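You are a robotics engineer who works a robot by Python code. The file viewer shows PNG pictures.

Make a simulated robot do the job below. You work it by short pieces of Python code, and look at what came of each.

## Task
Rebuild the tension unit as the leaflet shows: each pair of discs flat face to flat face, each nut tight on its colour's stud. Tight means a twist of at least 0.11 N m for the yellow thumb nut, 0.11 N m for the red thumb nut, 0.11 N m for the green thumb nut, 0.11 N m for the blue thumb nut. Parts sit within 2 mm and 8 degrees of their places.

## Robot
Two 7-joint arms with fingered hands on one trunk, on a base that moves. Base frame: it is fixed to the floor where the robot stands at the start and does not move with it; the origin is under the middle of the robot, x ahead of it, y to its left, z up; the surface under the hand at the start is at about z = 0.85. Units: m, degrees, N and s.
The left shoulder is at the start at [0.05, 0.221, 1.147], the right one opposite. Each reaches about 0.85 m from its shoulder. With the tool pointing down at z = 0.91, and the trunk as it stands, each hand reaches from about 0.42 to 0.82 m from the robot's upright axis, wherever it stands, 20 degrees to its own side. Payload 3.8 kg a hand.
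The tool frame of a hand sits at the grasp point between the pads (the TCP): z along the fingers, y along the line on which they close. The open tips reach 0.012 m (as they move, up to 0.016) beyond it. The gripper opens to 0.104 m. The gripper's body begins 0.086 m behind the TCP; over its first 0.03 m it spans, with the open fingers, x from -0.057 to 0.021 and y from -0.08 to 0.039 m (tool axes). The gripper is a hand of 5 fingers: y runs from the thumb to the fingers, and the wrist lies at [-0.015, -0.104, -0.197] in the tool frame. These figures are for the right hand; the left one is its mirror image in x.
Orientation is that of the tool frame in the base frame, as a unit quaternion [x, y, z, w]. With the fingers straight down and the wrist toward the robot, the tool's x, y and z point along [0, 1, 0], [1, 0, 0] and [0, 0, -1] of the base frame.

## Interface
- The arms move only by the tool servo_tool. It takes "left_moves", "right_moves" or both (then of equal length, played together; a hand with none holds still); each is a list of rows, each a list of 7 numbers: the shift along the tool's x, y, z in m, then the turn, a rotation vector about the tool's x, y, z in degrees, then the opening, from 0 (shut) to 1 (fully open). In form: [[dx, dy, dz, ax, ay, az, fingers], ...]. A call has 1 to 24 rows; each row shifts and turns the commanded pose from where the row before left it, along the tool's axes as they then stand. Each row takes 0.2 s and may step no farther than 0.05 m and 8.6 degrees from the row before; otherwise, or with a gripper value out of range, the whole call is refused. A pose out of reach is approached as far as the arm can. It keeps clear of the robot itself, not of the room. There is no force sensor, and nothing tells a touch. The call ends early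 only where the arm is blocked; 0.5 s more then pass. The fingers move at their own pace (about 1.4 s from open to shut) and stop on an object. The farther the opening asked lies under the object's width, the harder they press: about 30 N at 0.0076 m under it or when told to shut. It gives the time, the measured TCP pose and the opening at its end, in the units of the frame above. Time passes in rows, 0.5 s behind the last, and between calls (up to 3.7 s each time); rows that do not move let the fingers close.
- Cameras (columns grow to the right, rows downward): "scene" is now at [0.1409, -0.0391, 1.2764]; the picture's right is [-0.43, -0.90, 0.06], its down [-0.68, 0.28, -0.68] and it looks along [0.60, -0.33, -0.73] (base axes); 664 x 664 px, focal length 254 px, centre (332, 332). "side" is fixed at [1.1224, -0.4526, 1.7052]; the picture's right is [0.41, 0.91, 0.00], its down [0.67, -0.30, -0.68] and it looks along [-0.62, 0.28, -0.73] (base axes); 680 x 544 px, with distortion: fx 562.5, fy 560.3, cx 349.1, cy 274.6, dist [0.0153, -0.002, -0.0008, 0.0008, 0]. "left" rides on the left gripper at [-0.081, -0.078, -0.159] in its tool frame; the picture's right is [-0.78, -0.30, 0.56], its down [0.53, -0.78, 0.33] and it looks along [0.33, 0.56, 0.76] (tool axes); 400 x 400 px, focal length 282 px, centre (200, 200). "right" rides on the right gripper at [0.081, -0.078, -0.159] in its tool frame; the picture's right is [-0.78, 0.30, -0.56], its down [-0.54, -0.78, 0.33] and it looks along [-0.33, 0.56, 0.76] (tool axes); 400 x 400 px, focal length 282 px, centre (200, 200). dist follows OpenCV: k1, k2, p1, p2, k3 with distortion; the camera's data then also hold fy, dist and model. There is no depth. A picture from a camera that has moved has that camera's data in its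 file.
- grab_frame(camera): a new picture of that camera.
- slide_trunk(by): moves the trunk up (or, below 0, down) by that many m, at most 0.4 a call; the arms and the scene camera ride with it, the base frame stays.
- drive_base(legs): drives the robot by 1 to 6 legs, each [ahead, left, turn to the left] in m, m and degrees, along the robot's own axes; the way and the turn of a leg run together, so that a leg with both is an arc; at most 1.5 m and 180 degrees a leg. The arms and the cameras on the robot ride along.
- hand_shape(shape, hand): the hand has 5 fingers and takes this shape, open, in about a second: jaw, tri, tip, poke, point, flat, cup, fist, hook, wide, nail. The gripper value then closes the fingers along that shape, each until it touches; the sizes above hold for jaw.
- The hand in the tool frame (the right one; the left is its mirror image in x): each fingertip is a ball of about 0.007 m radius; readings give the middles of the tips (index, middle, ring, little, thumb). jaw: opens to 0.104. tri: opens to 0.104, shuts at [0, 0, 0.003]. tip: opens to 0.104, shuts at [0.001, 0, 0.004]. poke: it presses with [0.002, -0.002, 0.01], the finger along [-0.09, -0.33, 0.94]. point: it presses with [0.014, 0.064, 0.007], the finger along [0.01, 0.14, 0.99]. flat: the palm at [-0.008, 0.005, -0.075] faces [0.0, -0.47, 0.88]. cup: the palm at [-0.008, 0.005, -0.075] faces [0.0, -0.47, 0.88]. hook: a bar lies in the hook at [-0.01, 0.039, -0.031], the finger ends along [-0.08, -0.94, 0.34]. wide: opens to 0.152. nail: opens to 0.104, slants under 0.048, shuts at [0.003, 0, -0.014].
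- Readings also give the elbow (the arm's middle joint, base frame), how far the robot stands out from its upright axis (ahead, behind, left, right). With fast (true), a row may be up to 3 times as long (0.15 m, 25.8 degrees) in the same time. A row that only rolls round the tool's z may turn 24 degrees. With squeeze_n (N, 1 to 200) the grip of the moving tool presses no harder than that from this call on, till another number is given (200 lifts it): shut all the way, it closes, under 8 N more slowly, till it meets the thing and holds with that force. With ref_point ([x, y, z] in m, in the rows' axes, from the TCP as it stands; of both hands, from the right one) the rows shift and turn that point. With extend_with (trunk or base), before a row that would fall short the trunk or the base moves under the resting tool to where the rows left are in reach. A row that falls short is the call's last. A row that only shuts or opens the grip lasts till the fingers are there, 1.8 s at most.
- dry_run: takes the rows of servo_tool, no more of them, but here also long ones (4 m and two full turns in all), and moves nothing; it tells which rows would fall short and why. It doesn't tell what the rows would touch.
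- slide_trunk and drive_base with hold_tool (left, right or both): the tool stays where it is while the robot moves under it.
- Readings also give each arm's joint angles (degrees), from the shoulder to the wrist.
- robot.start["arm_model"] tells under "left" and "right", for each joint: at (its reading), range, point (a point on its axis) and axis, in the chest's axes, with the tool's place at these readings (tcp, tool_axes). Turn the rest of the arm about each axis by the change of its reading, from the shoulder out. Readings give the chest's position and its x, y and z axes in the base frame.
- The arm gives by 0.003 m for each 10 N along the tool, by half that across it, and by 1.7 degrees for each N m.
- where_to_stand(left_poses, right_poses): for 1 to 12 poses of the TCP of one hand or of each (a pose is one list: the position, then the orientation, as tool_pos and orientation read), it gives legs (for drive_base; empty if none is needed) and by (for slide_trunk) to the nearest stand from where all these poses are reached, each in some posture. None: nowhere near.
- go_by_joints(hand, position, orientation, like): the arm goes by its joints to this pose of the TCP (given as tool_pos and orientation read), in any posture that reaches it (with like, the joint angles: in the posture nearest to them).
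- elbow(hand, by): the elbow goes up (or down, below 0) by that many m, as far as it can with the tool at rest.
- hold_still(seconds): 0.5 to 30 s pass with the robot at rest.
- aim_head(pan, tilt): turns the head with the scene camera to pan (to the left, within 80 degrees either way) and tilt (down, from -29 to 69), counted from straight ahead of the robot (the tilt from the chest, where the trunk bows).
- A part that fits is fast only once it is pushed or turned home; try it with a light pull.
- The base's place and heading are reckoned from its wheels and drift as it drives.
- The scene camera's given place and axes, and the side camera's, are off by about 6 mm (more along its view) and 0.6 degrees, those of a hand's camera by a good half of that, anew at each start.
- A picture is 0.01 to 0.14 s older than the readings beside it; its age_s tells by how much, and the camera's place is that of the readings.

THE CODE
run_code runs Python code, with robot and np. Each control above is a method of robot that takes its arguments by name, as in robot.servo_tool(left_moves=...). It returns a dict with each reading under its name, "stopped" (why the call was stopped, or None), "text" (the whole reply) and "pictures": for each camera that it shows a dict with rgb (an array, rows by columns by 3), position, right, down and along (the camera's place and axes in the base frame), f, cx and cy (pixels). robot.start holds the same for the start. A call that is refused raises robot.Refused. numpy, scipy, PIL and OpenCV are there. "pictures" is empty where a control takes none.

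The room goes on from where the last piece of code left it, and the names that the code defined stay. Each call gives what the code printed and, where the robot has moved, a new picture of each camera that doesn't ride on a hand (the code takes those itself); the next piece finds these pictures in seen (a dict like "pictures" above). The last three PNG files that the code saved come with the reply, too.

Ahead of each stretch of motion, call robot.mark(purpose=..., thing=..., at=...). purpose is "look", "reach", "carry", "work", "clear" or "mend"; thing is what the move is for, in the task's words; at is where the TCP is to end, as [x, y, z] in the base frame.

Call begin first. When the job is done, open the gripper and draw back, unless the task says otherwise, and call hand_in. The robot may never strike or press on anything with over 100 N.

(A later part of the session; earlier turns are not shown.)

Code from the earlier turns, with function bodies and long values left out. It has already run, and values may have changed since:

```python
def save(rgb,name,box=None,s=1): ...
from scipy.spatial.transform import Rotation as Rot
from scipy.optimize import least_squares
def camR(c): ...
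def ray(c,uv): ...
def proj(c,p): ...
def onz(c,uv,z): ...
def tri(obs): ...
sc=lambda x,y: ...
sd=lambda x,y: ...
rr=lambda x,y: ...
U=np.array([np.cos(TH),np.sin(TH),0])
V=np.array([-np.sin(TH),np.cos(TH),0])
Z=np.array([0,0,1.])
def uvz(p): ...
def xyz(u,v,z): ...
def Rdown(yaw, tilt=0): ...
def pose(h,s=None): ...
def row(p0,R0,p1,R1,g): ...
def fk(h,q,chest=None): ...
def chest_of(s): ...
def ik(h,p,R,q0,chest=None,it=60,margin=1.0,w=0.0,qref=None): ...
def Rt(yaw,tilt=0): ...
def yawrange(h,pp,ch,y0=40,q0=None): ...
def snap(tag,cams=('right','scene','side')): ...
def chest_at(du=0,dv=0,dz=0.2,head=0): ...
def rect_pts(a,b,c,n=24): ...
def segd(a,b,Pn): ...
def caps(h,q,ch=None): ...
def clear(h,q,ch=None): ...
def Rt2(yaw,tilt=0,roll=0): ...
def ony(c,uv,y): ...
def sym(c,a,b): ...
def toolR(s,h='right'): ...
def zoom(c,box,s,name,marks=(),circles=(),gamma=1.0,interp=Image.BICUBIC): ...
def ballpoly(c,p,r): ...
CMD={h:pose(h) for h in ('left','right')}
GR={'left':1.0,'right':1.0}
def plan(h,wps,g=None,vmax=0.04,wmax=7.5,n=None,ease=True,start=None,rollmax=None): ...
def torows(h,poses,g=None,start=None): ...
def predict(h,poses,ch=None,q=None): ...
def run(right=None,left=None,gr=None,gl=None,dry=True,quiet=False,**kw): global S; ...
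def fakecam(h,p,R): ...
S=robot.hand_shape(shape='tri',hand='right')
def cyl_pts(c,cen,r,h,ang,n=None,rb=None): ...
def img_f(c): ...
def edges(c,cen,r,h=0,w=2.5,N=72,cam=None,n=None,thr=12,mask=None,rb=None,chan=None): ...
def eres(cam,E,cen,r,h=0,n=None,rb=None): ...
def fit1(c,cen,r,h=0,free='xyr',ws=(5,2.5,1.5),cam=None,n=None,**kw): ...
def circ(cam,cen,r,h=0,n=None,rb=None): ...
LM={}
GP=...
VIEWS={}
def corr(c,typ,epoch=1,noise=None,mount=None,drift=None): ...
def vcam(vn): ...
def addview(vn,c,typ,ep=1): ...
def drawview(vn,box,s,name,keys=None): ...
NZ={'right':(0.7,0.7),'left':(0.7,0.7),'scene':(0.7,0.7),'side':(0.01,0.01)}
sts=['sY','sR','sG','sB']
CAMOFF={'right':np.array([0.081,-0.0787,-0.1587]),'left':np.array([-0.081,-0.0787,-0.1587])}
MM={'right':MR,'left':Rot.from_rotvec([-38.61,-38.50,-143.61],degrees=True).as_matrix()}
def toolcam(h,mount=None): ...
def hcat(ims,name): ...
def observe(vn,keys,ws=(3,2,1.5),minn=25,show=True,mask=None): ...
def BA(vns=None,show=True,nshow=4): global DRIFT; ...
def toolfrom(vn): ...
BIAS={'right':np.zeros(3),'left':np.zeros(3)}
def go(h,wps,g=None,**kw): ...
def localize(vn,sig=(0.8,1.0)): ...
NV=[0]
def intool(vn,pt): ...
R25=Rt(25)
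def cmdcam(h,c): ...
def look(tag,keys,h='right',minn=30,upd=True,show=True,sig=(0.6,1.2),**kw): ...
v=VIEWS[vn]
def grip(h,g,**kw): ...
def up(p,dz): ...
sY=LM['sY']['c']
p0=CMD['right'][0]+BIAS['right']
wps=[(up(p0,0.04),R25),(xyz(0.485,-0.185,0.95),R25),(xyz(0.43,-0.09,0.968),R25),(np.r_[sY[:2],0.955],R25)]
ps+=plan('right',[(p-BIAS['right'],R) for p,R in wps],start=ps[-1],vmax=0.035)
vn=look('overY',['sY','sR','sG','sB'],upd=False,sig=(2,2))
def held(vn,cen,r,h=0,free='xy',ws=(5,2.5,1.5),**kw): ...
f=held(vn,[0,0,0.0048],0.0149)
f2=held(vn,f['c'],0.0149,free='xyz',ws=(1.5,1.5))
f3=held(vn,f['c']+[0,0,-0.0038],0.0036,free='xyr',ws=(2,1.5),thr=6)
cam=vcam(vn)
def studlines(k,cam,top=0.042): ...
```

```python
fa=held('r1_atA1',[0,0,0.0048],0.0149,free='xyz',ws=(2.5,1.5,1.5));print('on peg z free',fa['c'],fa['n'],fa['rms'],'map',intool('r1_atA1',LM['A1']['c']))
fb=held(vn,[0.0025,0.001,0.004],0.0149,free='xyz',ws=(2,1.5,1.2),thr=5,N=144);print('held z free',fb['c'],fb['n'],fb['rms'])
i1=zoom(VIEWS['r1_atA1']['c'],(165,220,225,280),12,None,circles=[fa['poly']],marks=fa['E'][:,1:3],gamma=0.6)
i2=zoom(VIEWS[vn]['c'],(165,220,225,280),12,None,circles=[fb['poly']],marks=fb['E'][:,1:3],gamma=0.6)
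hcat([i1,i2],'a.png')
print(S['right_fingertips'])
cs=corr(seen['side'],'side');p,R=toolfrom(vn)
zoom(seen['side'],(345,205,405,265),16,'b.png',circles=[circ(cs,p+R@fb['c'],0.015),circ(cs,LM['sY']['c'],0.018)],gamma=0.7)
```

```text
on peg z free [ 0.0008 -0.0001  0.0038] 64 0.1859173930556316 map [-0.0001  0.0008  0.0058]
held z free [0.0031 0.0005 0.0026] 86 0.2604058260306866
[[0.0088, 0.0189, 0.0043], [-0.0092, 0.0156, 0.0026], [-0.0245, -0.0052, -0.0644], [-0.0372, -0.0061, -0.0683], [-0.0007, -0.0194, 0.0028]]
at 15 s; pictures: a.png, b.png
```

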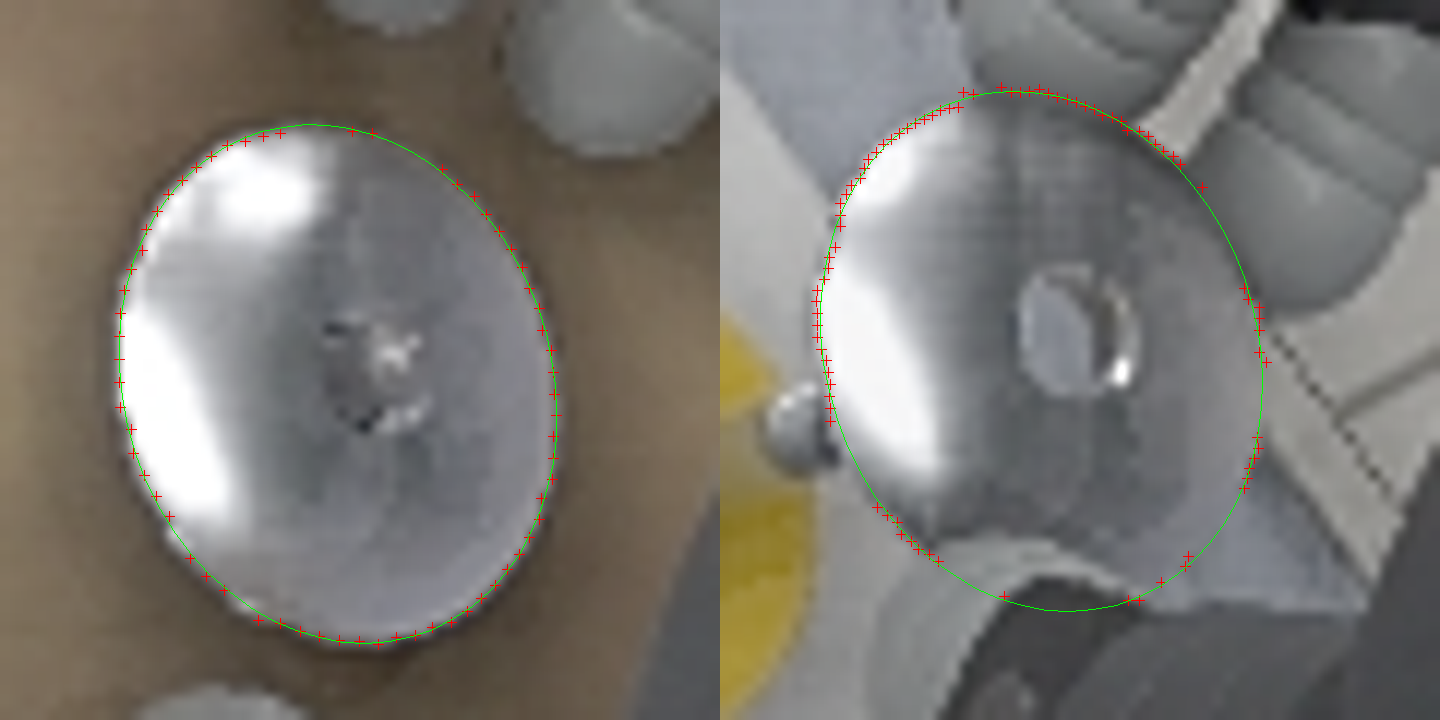

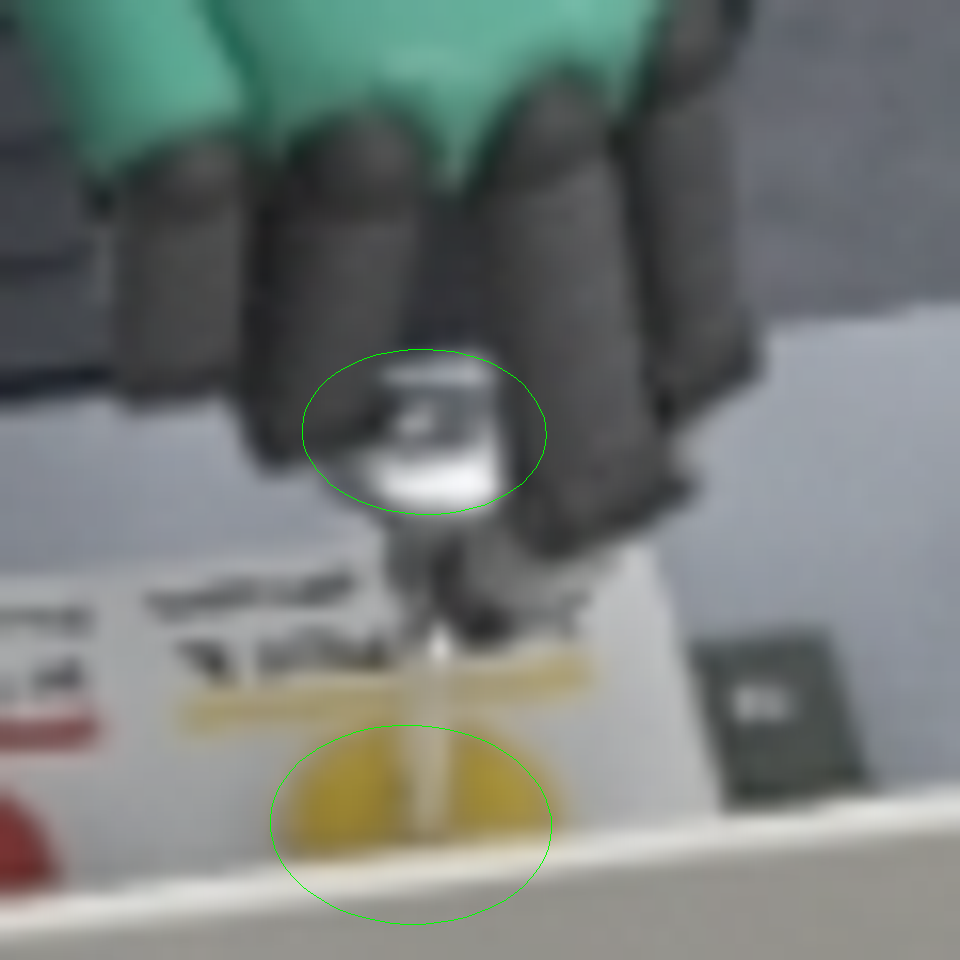

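```python
p,R=toolfrom(vn);BIAS['right']=p-CMD['right'][0];print(uvz(BIAS['right'])*1e3)
hc=np.array([0.0022,0.0016,0.005])
def over(k,hc,z,R=R25):
    t=LM[k]['c']-R@hc;t[2]=z;return t
go('right',[(over('sY',hc,0.937),R25)],n=2)
vn=look('tipY',['sY','sR','sG'],sig=(0.6,1.0))
f=held(vn,hc,0.0149,ws=(2.5,1.5),thr=5,N=144);f3=held(vn,hc+[0,0,-0.004],0.004,ws=(2,1.5),thr=6);print('rim',f['c'],f['n'],'hole',f3['c'],f3['n'])
print('stud in tool',intool(vn,LM['sY']['c']))
cam=vcam(vn)
i1=zoom(VIEWS[vn]['c'],(140,215,225,300),9,None,circles=[f['poly'],f3['poly'],ballpoly(cam,LM['sY']['c']+[0,0,0.04],0.003),circ(cam,LM['sY']['c'],0.003)],gamma=0.7)
i2=zoom(VIEWS[vn]['c'],(140,215,225,300),9,None,gamma=0.7)
hcat([i1,i2],'a.png')
zoom(VIEWS[vn]['c'],(180,280,320,400),8,'b.png',circles=[ballpoly(cam,LM[k]['c']+[0,0,0.04],0.003) for k in sts]+[circ(cam,LM[k]['c'],0.003) for k in sts],gamma=0.7)
```

```text
[-0.438  -0.4182 -0.2573]
right t 16.0 uvz [0.4062 0.0232 0.9372] err mm [-2.3  0.7 -0.1] deg [-0.16 -0.01 -0.04] w 0.0215 q [-6.8, 12.6, -43.0, 120.7, -8.6, -72.3, 21.1]
sY [-0.3  0.5] 44 0.22 | sR [-0.4  0.3] 46 0.25 | sG [-0.2  0.2] 43 0.3 | 
r4_tipY noise [ 0.5 -0.9 -0.7  0.2  0.1  0.5] tool [0.4087 0.0214 0.9363] bias [ 0.3 -1.1 -1. ] rot [0.01 0.   0.03]
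rim [0.002  0.0019 0.005 ] 95 hole [0.0022 0.0017 0.001 ] 46
stud in tool [0.0031 0.0012 0.0487]
at 16 s; pictures: scene, side, a.png, b.png
```

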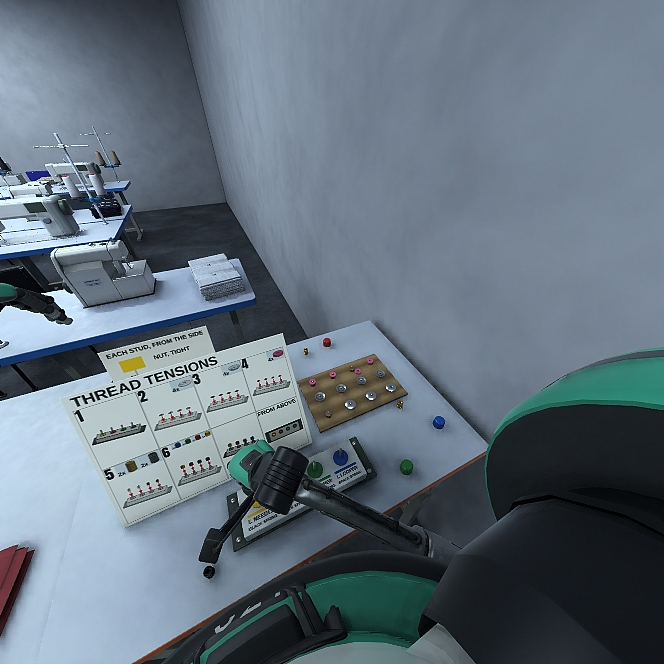

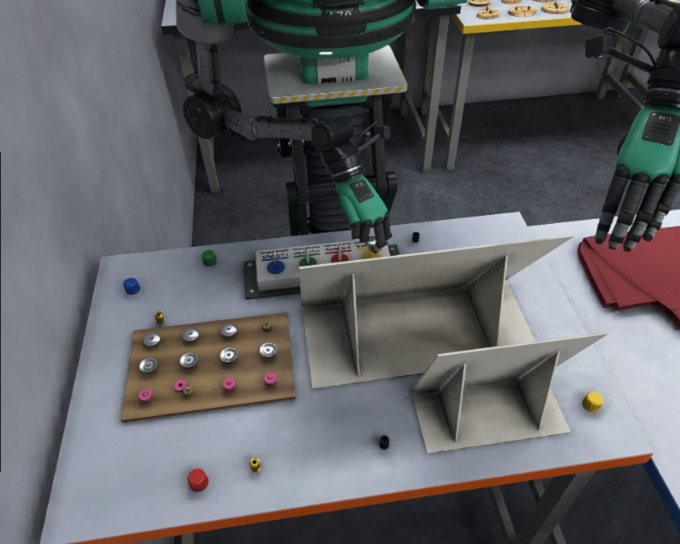

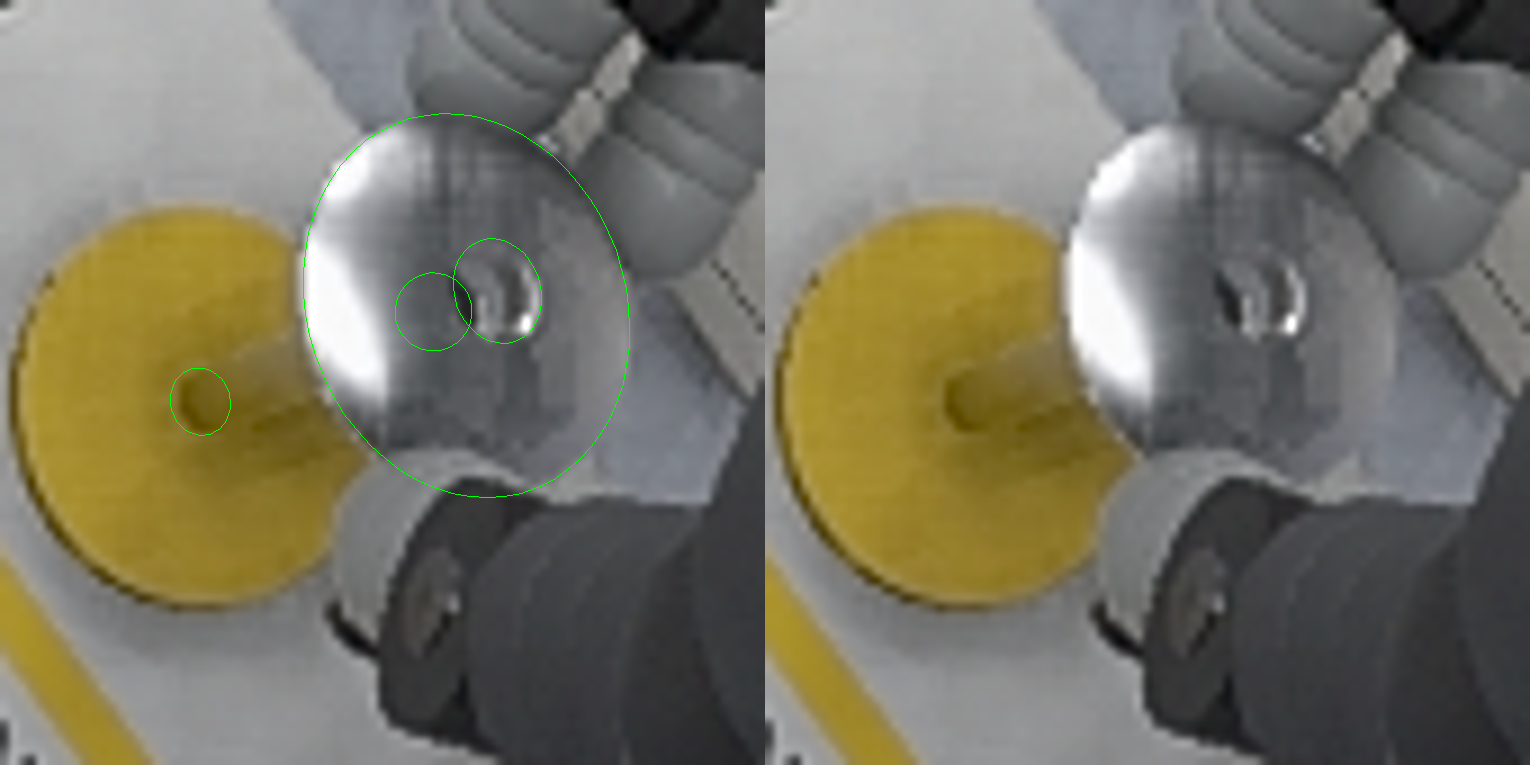

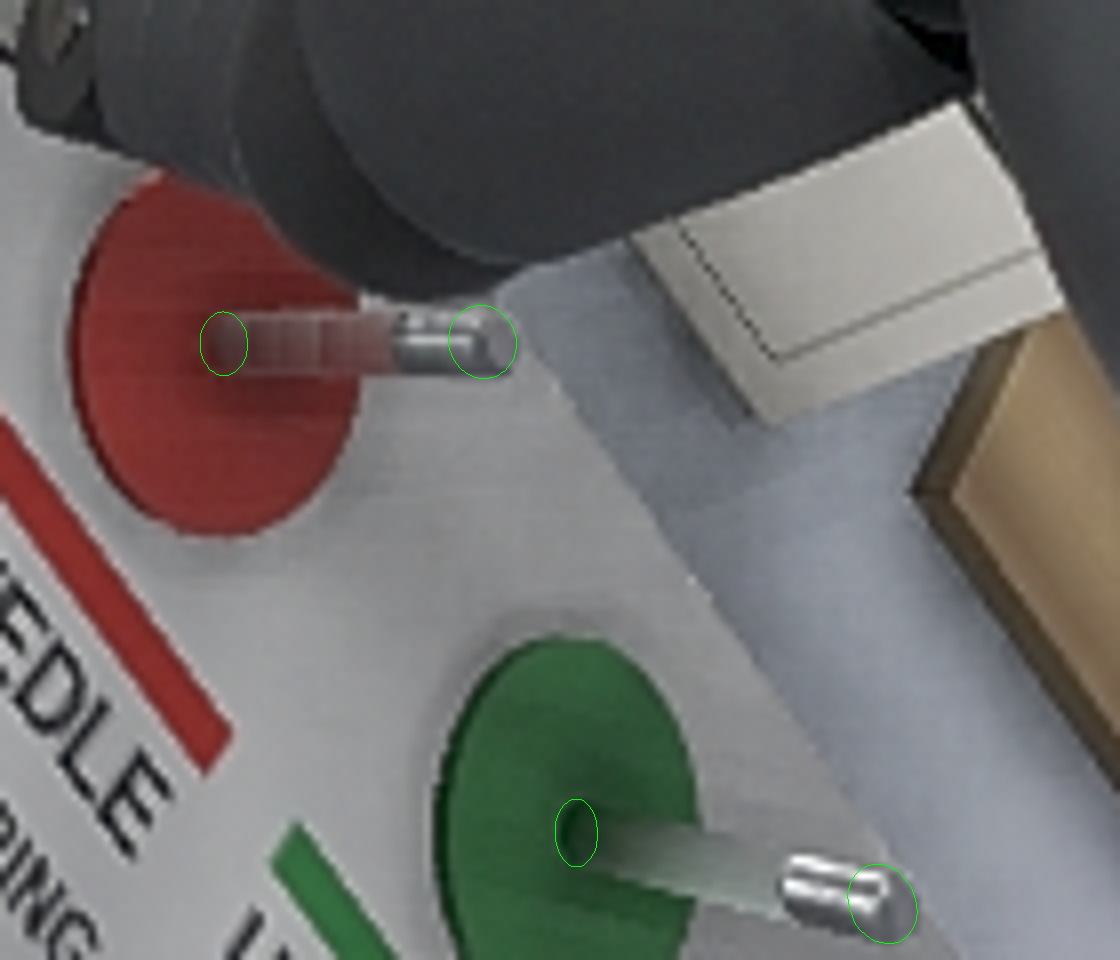

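```python
hc=np.array([0.0022,0.0017,0.005])
ps=[(over('sY',hc,z)-BIAS['right'],R25) for z in (0.9345,0.930,0.925,0.916,0.906,0.899)]
run(ps)
vn=look('downY',['sR','sG'],sig=(0.6,1.0),upd=False)
f=held(vn,hc,0.0149,ws=(2.5,1.5),thr=5,N=144);print('rim',f['c'],f['n'])
print('stud in tool',intool(vn,LM['sY']['c']))
cam=vcam(vn)
zoom(VIEWS[vn]['c'],(140,200,270,310),8,'a.png',circles=[f['poly'],ballpoly(cam,LM['sY']['c']+[0,0,0.04],0.003)],gamma=0.7)
```

```text
right t 17.7 uvz [0.4065 0.025  0.8998] err mm [-1.1  1.9 -0.2] deg [-0.06 -0.25  0.12] w 0.0197 q [-7.9, 13.0, -43.3, 115.3, -9.7, -65.7, 22.5]
sR [-1.1 -0.6] 45 0.21 | sG [-1.3 -0.1] 36 0.25 | 
r5_downY noise [ 0.7  0.6  0.5 -0.5 -0.1  1.7] tool [0.4086 0.0229 0.8996] bias [ 0.9 -0.2 -0.4] rot [-0.03 -0.01  0.1 ]
rim [0.0023 0.0033 0.005 ] 51
stud in tool [0.0017 0.0007 0.012 ]
at 18 s; pictures: scene, side, a.png
```

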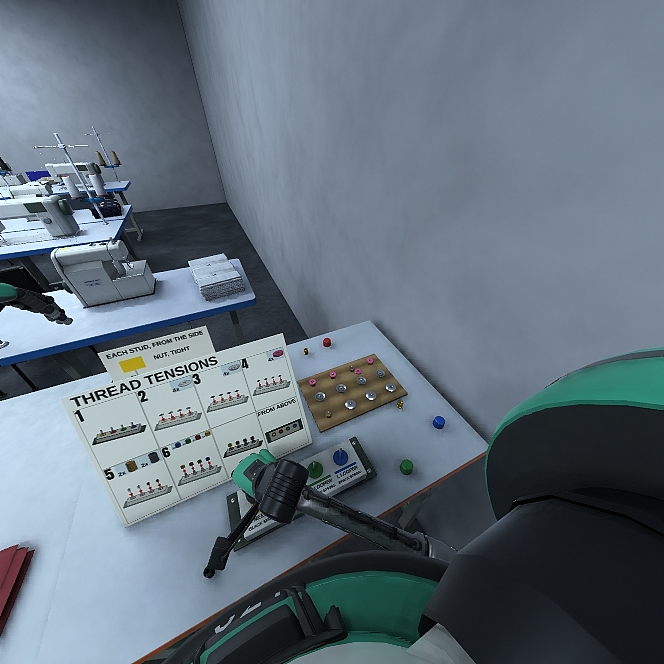

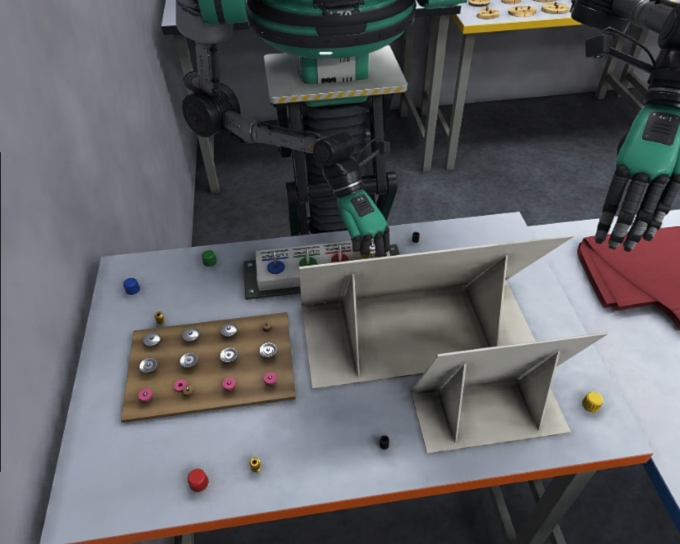

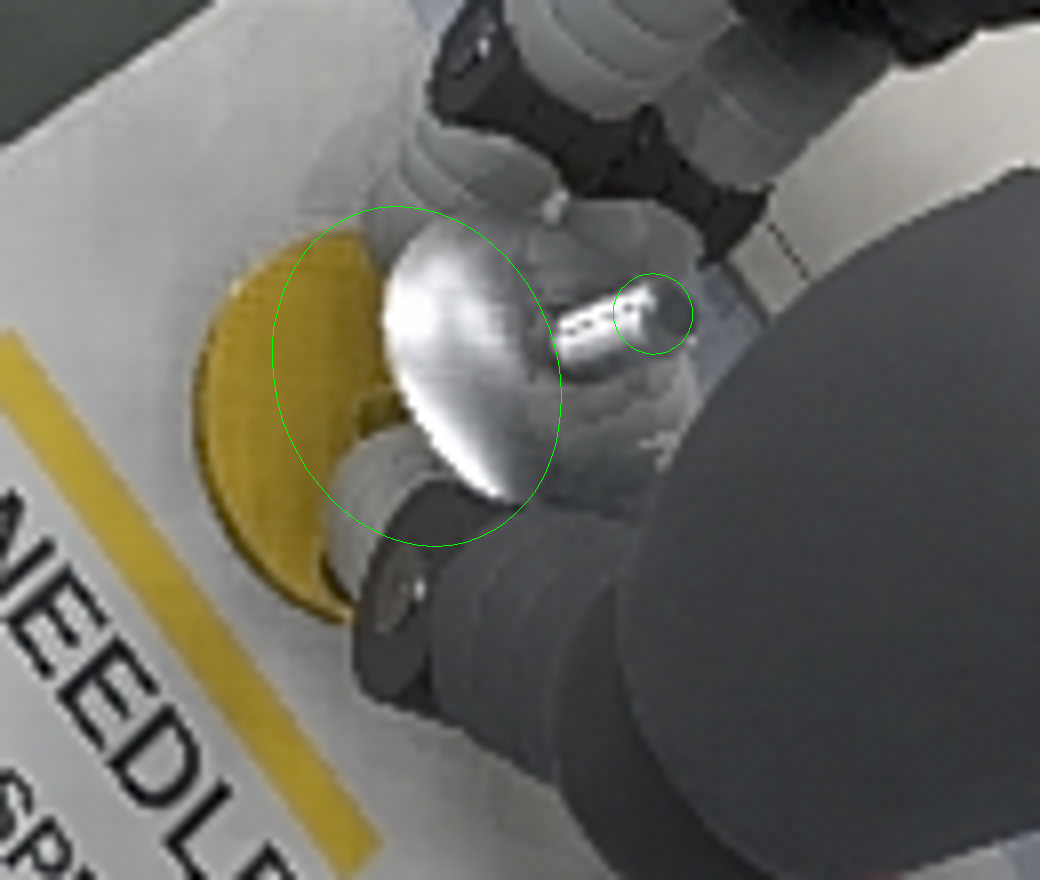

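```python
robot.mark(purpose='clear',thing='first lower disc',at=list(np.round(CMD['right'][0],3)))
grip('right',0.42)
vn=look('relY',['sR','sG'],sig=(0.6,1.0),upd=False)
cam=vcam(vn)
zoom(VIEWS[vn]['c'],(140,200,270,310),8,'a.png',circles=[circ(cam,LM['sY']['c']+[0,0,0.0003],0.015)],gamma=0.7)
```

```text
right t 19.1 uvz [0.406  0.0255 0.899 ] err mm [-1.7  2.4 -1. ] deg [-0.16 -0.01  0.12] w 0.0439 q [-7.9, 13.1, -43.3, 115.2, -9.7, -65.7, 22.5]
sR [ 0.1 -0.6] 35 0.22 | sG [ 0.1 -0.2] 38 0.3 | 
r6_relY noise [-0.1  0.4  0.  -0.2  0.4  1.4] tool [0.4077 0.0225 0.899 ] bias [ 0.1 -0.6 -1. ] rot [-0.01  0.02  0.08]
at 19 s; pictures: scene, side, a.png
```

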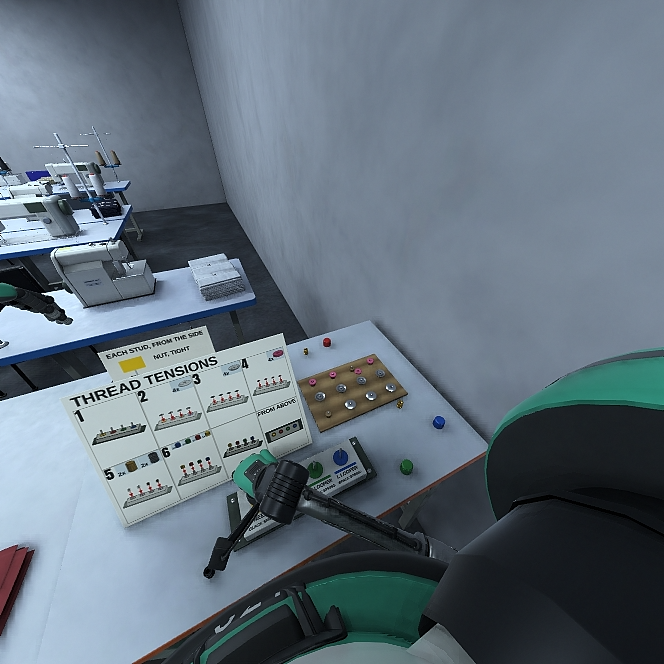

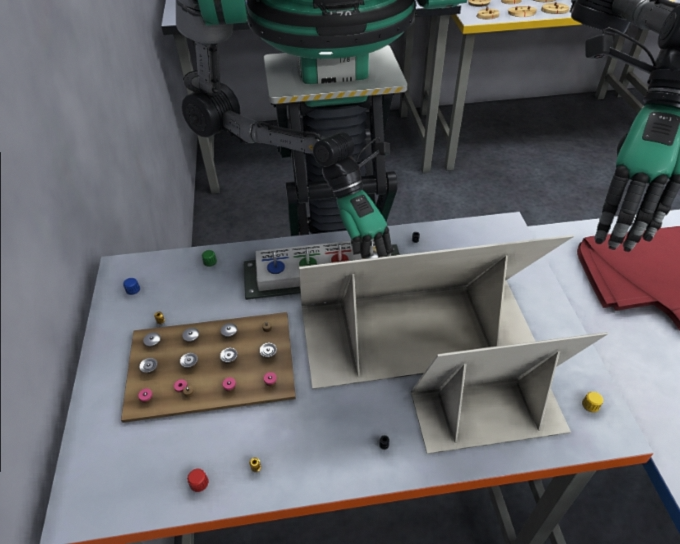

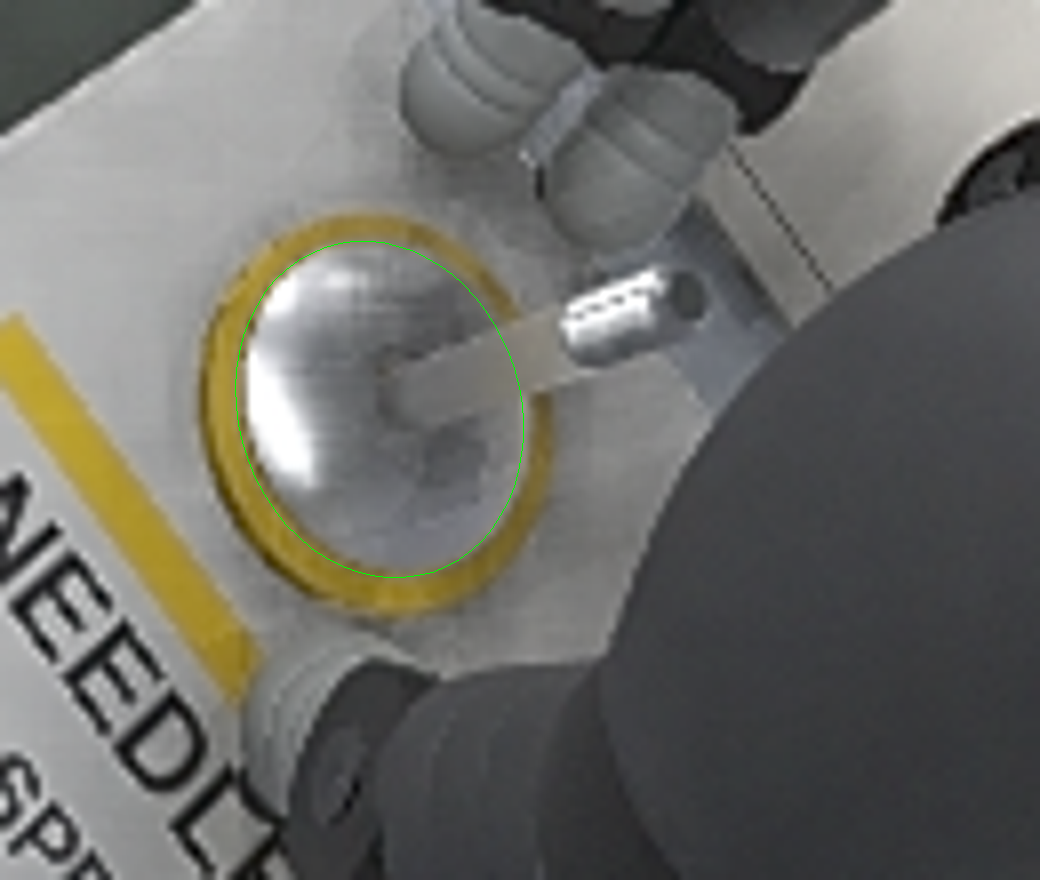

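```python
BZ={'board':toolfrom('r1_atA1')[0]-VIEWS['r1_atA1']['cmd'][0],'stud':toolfrom(vn)[0]-CMD['right'][0]}
print({k:uvz(v)*1e3 for k,v in BZ.items()})
def here(h='right'): return CMD[h][0].copy()
def fetch(k,zt,g,R=None,name='',keys=None,xy=(0.0008,0.0008),via=None,zone='board',**kw):
    """from a stud to the grip pose round part k; zt = height of the part's circle in tool axes"""
    R=R25 if R is None else R
    tgt=LM[k]['c']-R@np.array([xy[0],xy[1],zt])
    robot.mark(purpose='reach',thing=name,at=[float(x) for x in np.round(tgt,3)])
    p0=here();R0=CMD['right'][1];t=tgt-BZ[zone];a=uvz(p0);b=uvz(t)
    wps=[(np.r_[p0[:2],0.948],R0)]
    if via is not None: wps+=via
    else:
        if a[1]>-0.13: wps.append((xyz(0.435,-0.135,0.966),R))
        wps.append((xyz(0.49 if b[0]<0.56 else 0.52,min(-0.19,0.6*b[1]+0.4*min(a[1],-0.15)),0.948),R))
    wps+=[(up(t,0.028),R)]
    ps=plan('right',wps,vmax=0.038)+[(up(t,0.012),R),(up(t,0.003),R),(t,R)]
    q,e,cl=predict('right',ps);print(len(ps),q,e,cl);assert cl[0]>0.008
    BIAS['right']=BZ[zone].copy()
    run(ps,gr=g,**kw)
    vn=look('at'+k,keys or [k]);BZ[zone]=BIAS['right'].copy()
    print('part in tool',intool(vn,LM[k]['c']))
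    drawview(vn,(130,190,270,330),6,'a.png',[k])
    return vn
vn=fetch('A2',0.0055,0.41,name='second lower disc',keys=['A2','A3'])
```

```text
{'board': array([-0.1223,  0.8706, -1.3039]), 'stud': array([ 0.0606, -0.6263, -0.9848])}
16 [ -1.  38. -14.  96.  45. -49. -13.] 0.0 (np.float64(0.054), 'fing')
right t 22.7 uvz [ 0.534  -0.2684  0.8741] err mm [-1.8  1.5  0.5] deg [-0.09  0.07  0.12] w 0.0425 q [-1.8, 38.5, -13.8, 97.1, 44.2, -48.8, -12.5]
A2 [0.3 0.4] 63 0.22 | A3 [0.6 1.3] 43 0.18 | 
r7_atA2 noise [-1.2  0.5  1.7 -0.2  0.6 -1.4] tool [ 0.5343 -0.2691  0.8739] bias [-1.5  0.8  0.3] rot [-0.01  0.03 -0.08]
part in tool [0.0003 0.0021 0.0071]
at 23 s; pictures: scene, side, a.png
```

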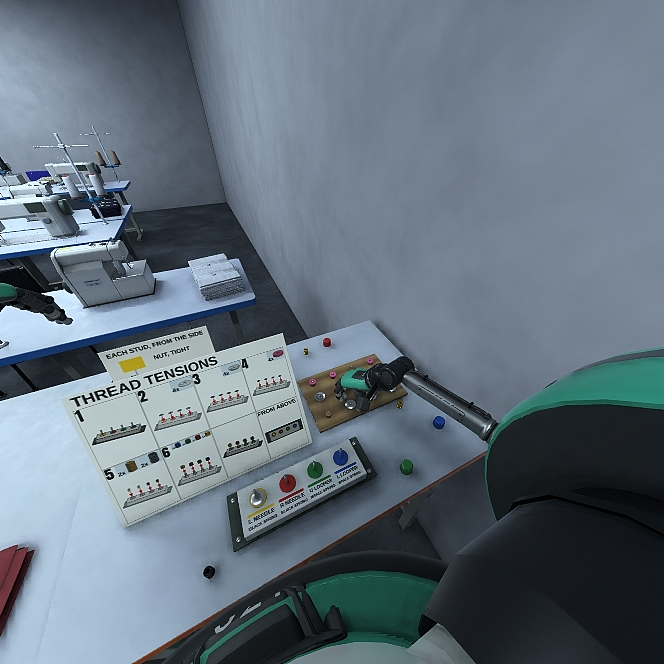

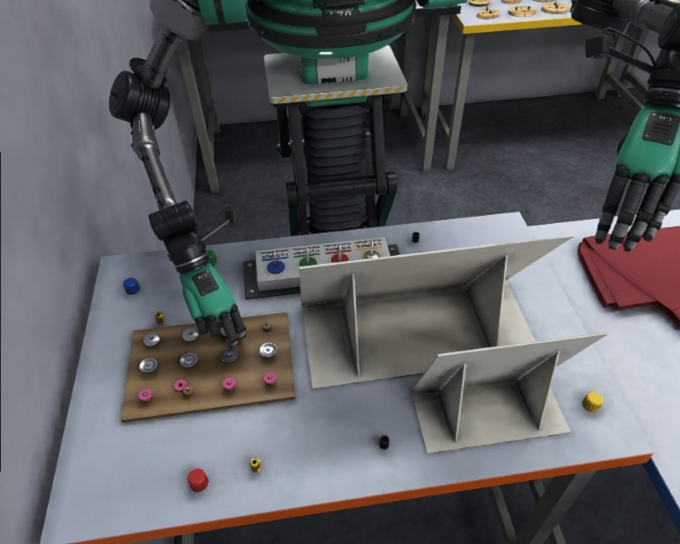

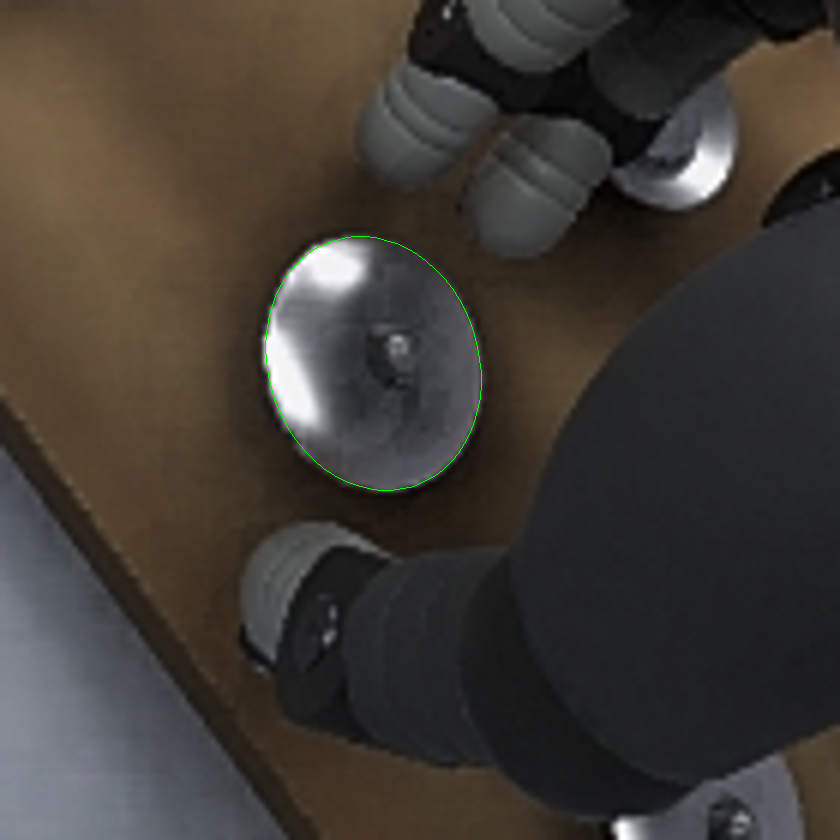

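```python
def take(k,zt,R=None,xy=(0.0008,0.0008),sq=6,tol=0.0007):
    R=R25 if R is None else R
    t=LM[k]['c']-R@np.array([xy[0],xy[1],zt])-BIAS['right']
    if np.linalg.norm(t-here())>tol: run([(t,R),(t,R)],gr=[GR['right'],0.0],squeeze_n=sq,dry=False)
    else: grip('right',0.0,squeeze_n=sq)
    print(S['right_fingertips'])
def bring(k,hc,z,name,R=None,via=None,keys=None,lift=0.014):
    R=R25 if R is None else R
    tgt=over(k,hc,z,R);robot.mark(purpose='carry',thing=name,at=[float(x) for x in np.round(np.r_[tgt[:2],0.915],3)])
    p0=here();R0=CMD['right'][1];t=tgt-BZ['stud'];a=uvz(p0);b=uvz(t)
    ps=[(up(p0,lift*0.4),R0),(up(p0,lift),R0)]
    wps=[(up(p0,0.04),R0)]
    if via is not None: wps+=via
    else:
        wps.append((xyz(0.49 if a[0]<0.56 else 0.52,min(-0.19,0.6*a[1]+0.4*min(b[1],-0.15)),max(0.948,z+0.005)),R))
        if b[1]>-0.13: wps.append((xyz(0.43,-0.135,z+0.028),R))
    wps+=[(up(t,0.018),R)]
    ps+=plan('right',wps,start=ps[-1],vmax=0.036)+[(up(t,0.006),R),(t,R)]
    q,e,cl=predict('right',ps);print(len(ps),q,e,cl);assert cl[0]>0.008
    BIAS['right']=BZ['stud'].copy()
    run(ps)
    vn=look('over'+k,keys or sts,sig=(0.8,1.0));BZ['stud']=BIAS['right'].copy()
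    print('stud in tool',intool(vn,LM[k]['c']))
    return vn
def showover(vn,k,polys,box=(140,210,235,305),s=8):
    cam=vcam(vn)
    i1=zoom(VIEWS[vn]['c'],box,s,None,circles=polys+[ballpoly(cam,LM[k]['c']+[0,0,0.04],0.003),circ(cam,LM[k]['c'],GP['S']['r'],GP['S']['h'])],gamma=0.7)
    i2=zoom(VIEWS[vn]['c'],box,s,None,gamma=0.7);hcat([i1,i2],'a.png')
def heldA(vn,z=0.005):
    f=held(vn,[0.002,0.0015,z],0.0149,ws=(4,2.5,1.5),thr=5,N=144);f3=held(vn,f['c']+[0,0,-0.004],0.004,ws=(2,1.5),thr=6)
    fz=held(vn,f['c'],0.0149,free='xyz',ws=(1.5,1.2),thr=5,N=144)
    print('rim',f['c'],f['n'],'hole',f3['c'],f3['n'],'zfree',fz['c']);return f,f3
take('A2',0.0055)
vn=bring('sR',np.array([0.002,0.0015,0.005]),0.940,'second lower disc onto the red stud',keys=['sR','sG','sB'])
f,f3=heldA(vn);showover(vn,'sR',[f['poly'],f3['poly']])
```

```text
right t 24.2 uvz [ 0.5359 -0.268   0.8721] err mm [-1.3  1.9  0.1] deg [-0.09  0.07  0.12] w 0.0217 q [-1.4, 38.2, -14.1, 96.4, 44.2, -48.6, -12.8]
[[0.0083, 0.0186, 0.0039], [-0.0092, 0.0132, 0.0034], [-0.025, -0.0066, -0.056], [-0.0374, -0.0078, -0.0624], [0.0003, -0.0224, 0.0034]]
14 [-11.  23. -35. 128.   0. -70.  19.] 0.0001 (np.float64(0.058), 'fing')
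right t 27.5 uvz [ 0.4052 -0.0409  0.9409] err mm [-2.3  0.9 -0.1] deg [-0.16 -0.01  0.12] w 0.0001 q [-10.9, 22.8, -35.6, 128.0, 0.0, -69.9, 19.1]
sR [1.  0.6] 68 0.17 | sG [0.9 0.8] 66 0.2 | sB [0.7 1.4] 49 0.21 | 
r8_oversR noise [-1.3  0.   0.8 -0.8  0.8  1. ] tool [ 0.4062 -0.0429  0.9408] bias [-1.2 -1.  -0.2] rot [-0.05  0.05  0.06]
stud in tool [0.0018 0.0029 0.0533]
rim [-0.0003  0.001   0.005 ] 31 hole [-0.0001  0.0014  0.001 ] 27 zfree [-0.0048  0.0044  0.0124]
at 27 s; pictures: scene, side, a.png
```

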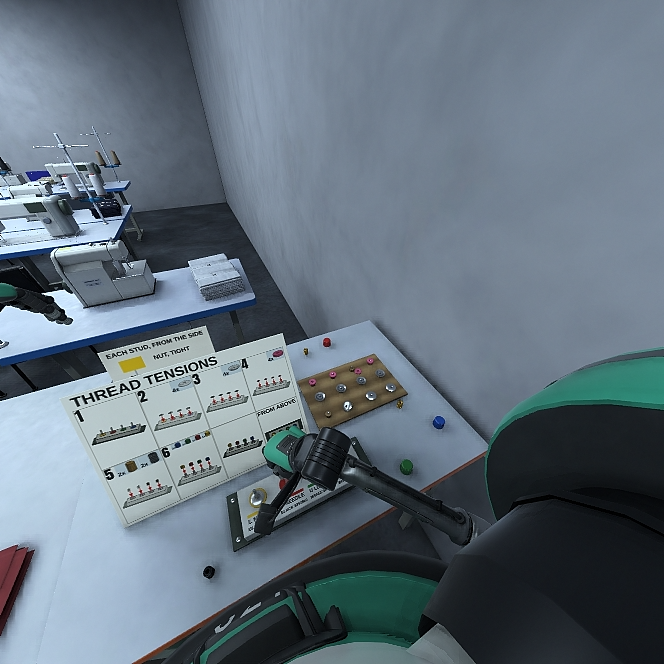

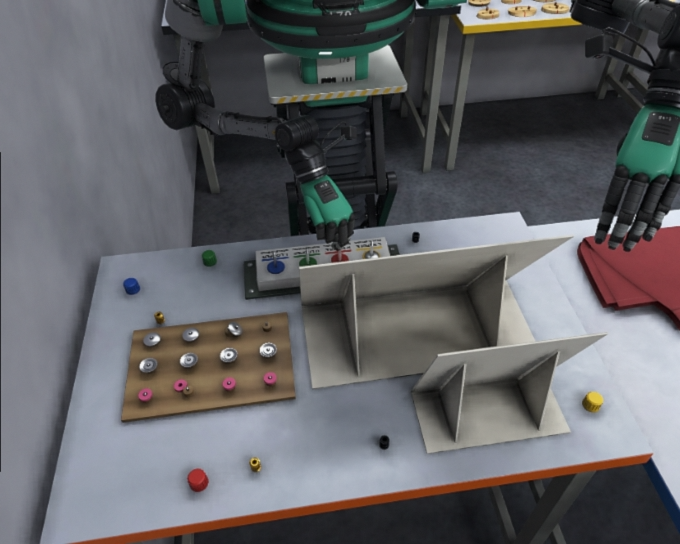

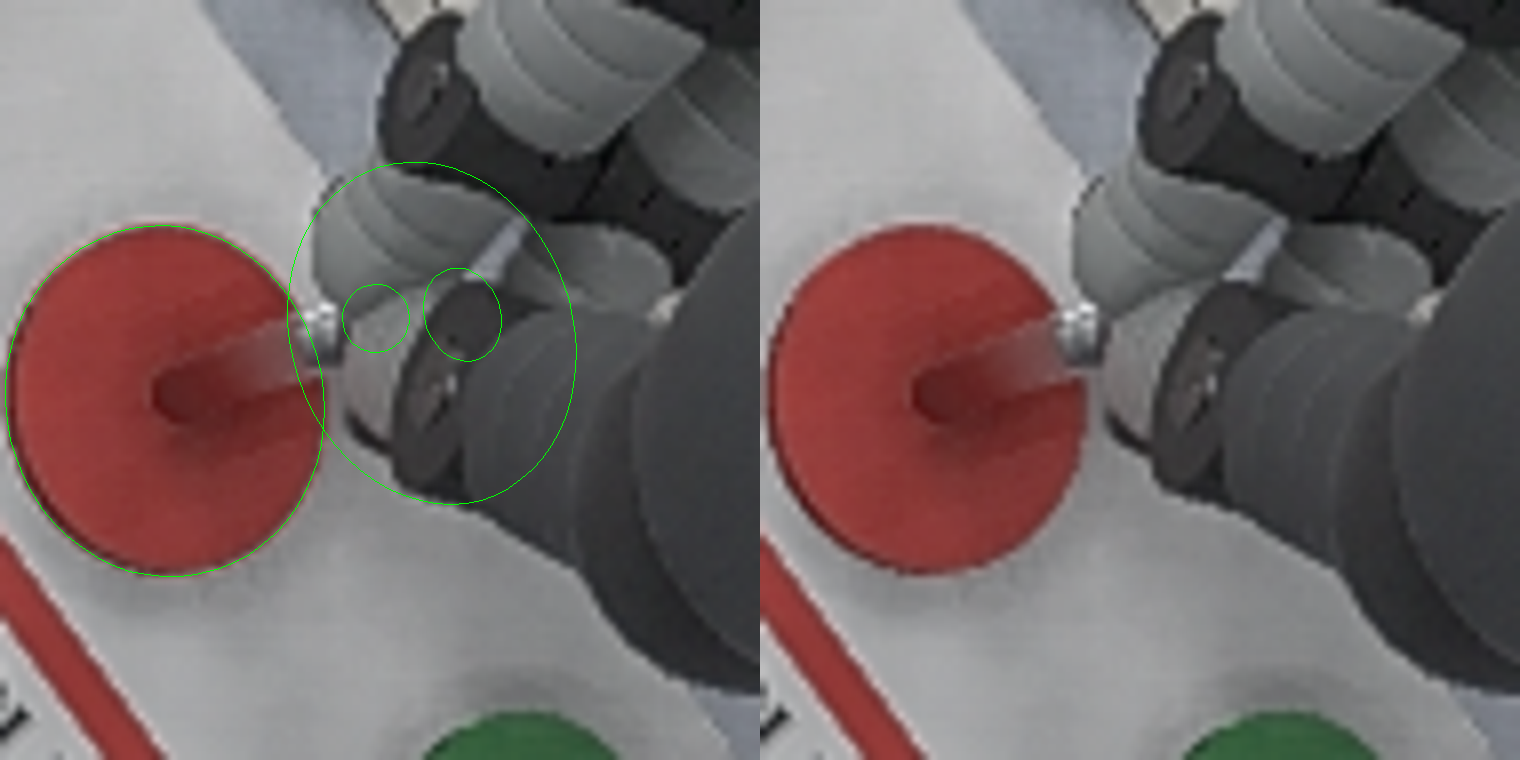

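```python
cs=corr(seen['side'],'side');cc=corr(seen['scene'],'scene')
i1=zoom(seen['side'],(205,308,285,368),10,None,circles=[circ(cs,LM['A2']['c'],0.015)],gamma=0.8)
i2=zoom(seen['scene'],(320,380,380,430),12,None,circles=[circ(cc,LM['A2']['c'],0.015)],gamma=0.8)
hcat([i1,i2],'a.png')
drawview(vn,(0,0,400,400),3,'b.png',['A2','A3'])
```

```text
at 27 s; pictures: a.png, b.png
```

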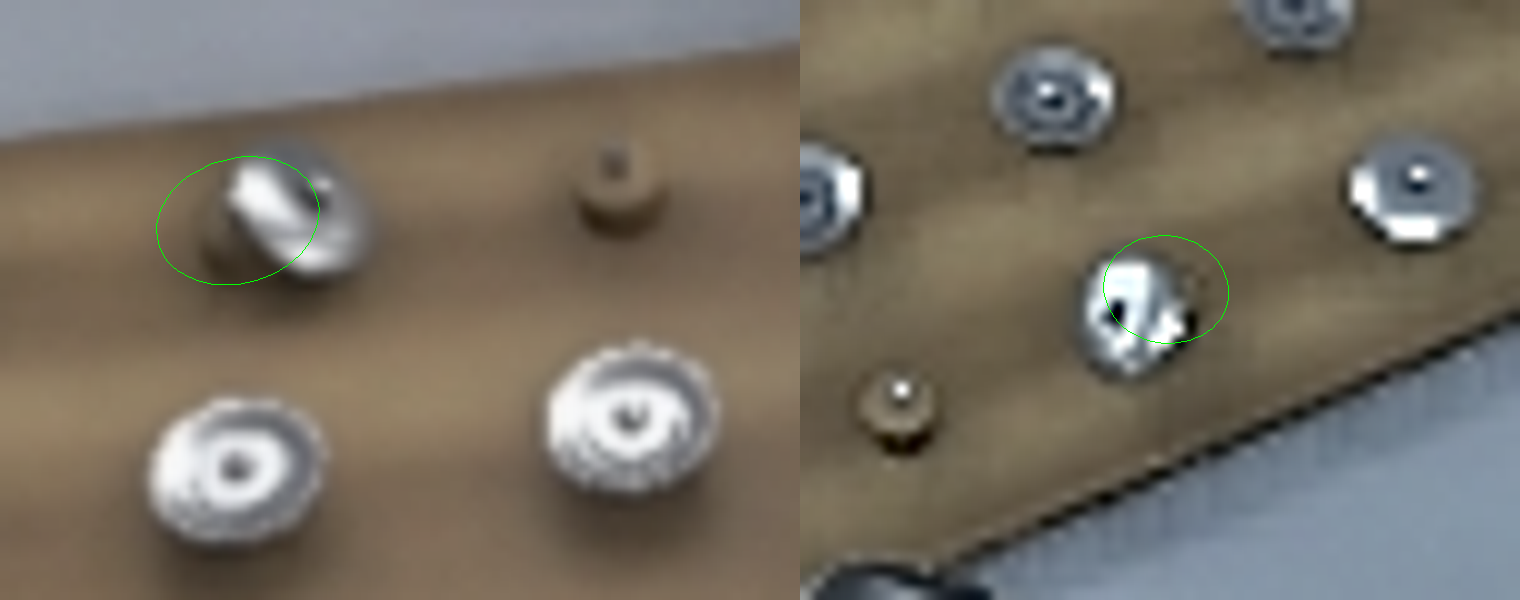

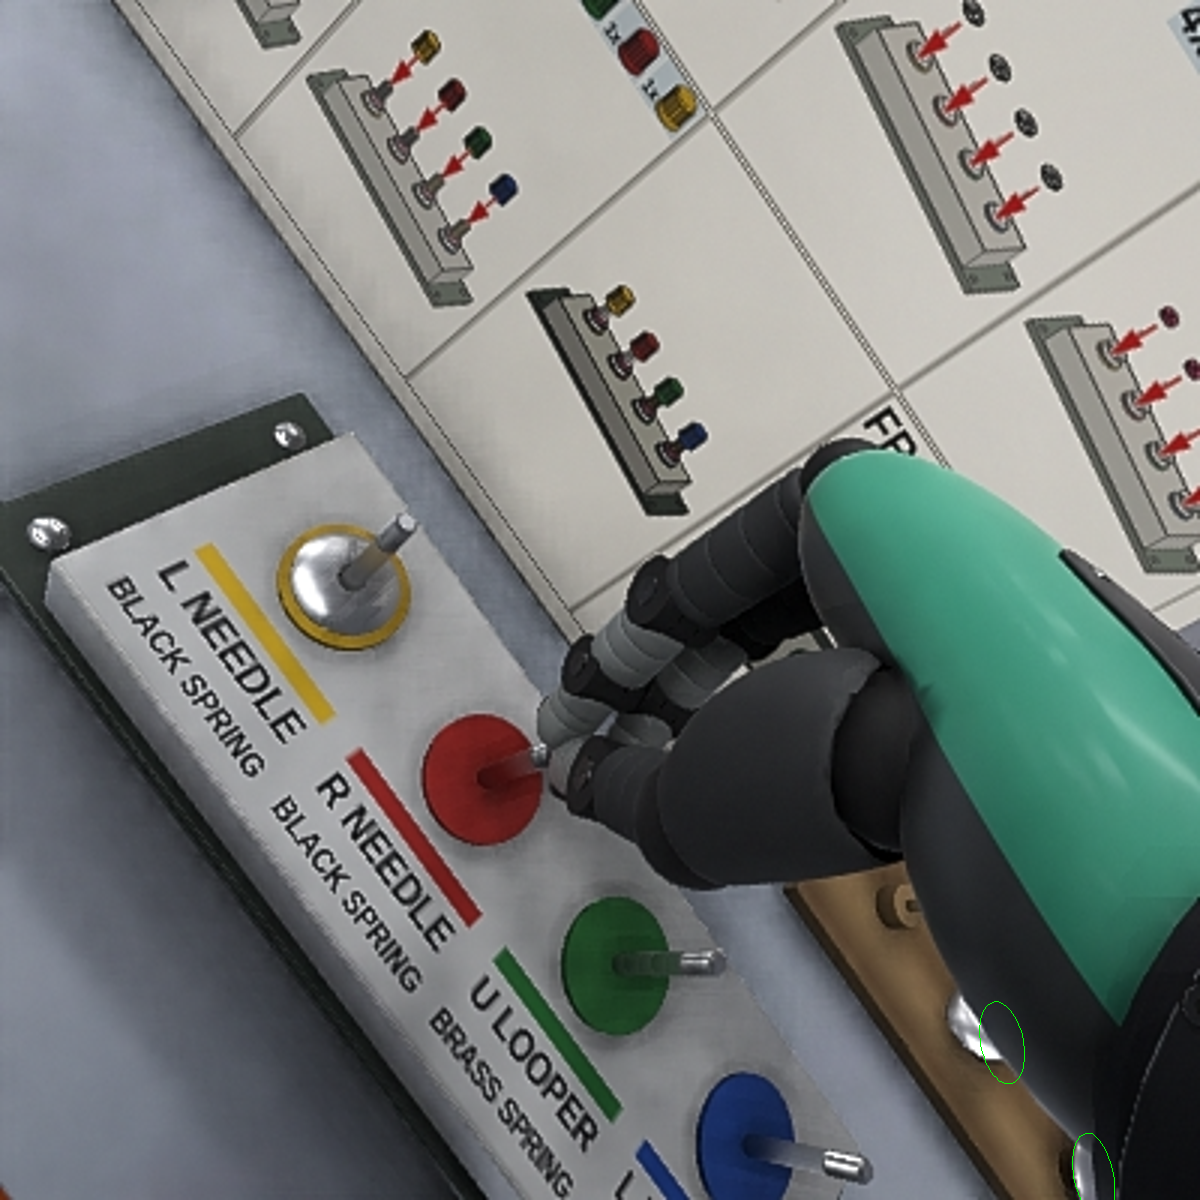

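```python
def nrm(a): n=Z+a[0]*U+a[1]*V;return n/np.linalg.norm(n)
def fit5(cams,cen,r,h=0,tilt=(0,0),ws=(2.5,1.5,1.2),thr=6,N=96,prior=None,**kw):
    """cams: list of (picture, corrected camera); free centre and normal"""
    x=np.r_[np.array(cen)*1e3,np.array(tilt)*15]
    for w in ws:
        Es=[edges(c,x[:3]*1e-3,r,h,w,N=N,cam=cam,n=nrm(x[3:]/15),thr=thr,**kw) for c,cam in cams]
        def f(y):
            o=[eres(cam,E,y[:3]*1e-3,r,h,nrm(y[3:]/15)) for (c,cam),E in zip(cams,Es)]
            if prior is not None: o.append(prior(y))
            return np.concatenate(o)
        s=least_squares(f,x,loss='cauchy',f_scale=0.2*w);x=s.x
    n=nrm(x[3:]/15)
    return dict(c=x[:3]*1e-3,n=n,tilt=x[3:]/15,deg=np.degrees(np.arccos(n[2])),inl=[int((np.abs(eres(cam,E,x[:3]*1e-3,r,h,n))<0.6).sum()) for (c,cam),E in zip(cams,Es)],Es=Es)
c0,er=tri([(cs,(235.2,328.5)),(cc,(348.1,406.4))]);print(uvz(c0),er)
F5=fit5([(seen['side'],cs),(seen['scene'],cc)],c0,0.015,tilt=(0,0.5))
print(uvz(F5['c']),F5['tilt'],F5['deg'],F5['inl'])
i1=zoom(seen['side'],(215,313,255,345),18,None,circles=[circ(cs,F5['c'],0.015,0,F5['n'])],gamma=0.8)
i2=zoom(seen['scene'],(333,393,365,421),22,None,circles=[circ(cc,F5['c'],0.015,0,F5['n'])],gamma=0.8)
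hcat([i1,i2],'a.png')
print(S['right_fingertips'])
```

```text
[ 0.533  -0.2573  0.8655] [1.1, 1.1]
[ 0.5334 -0.2569  0.8688] [0.233  1.3719] 54.29892523941022 [60, 45]
[[0.0073, 0.0027, 0.0037], [-0.0094, 0.0026, 0.0036], [-0.025, -0.0053, -0.0651], [-0.0366, -0.0046, -0.0704], [0.0002, -0.005, 0.0016]]
at 27 s; pictures: a.png
```

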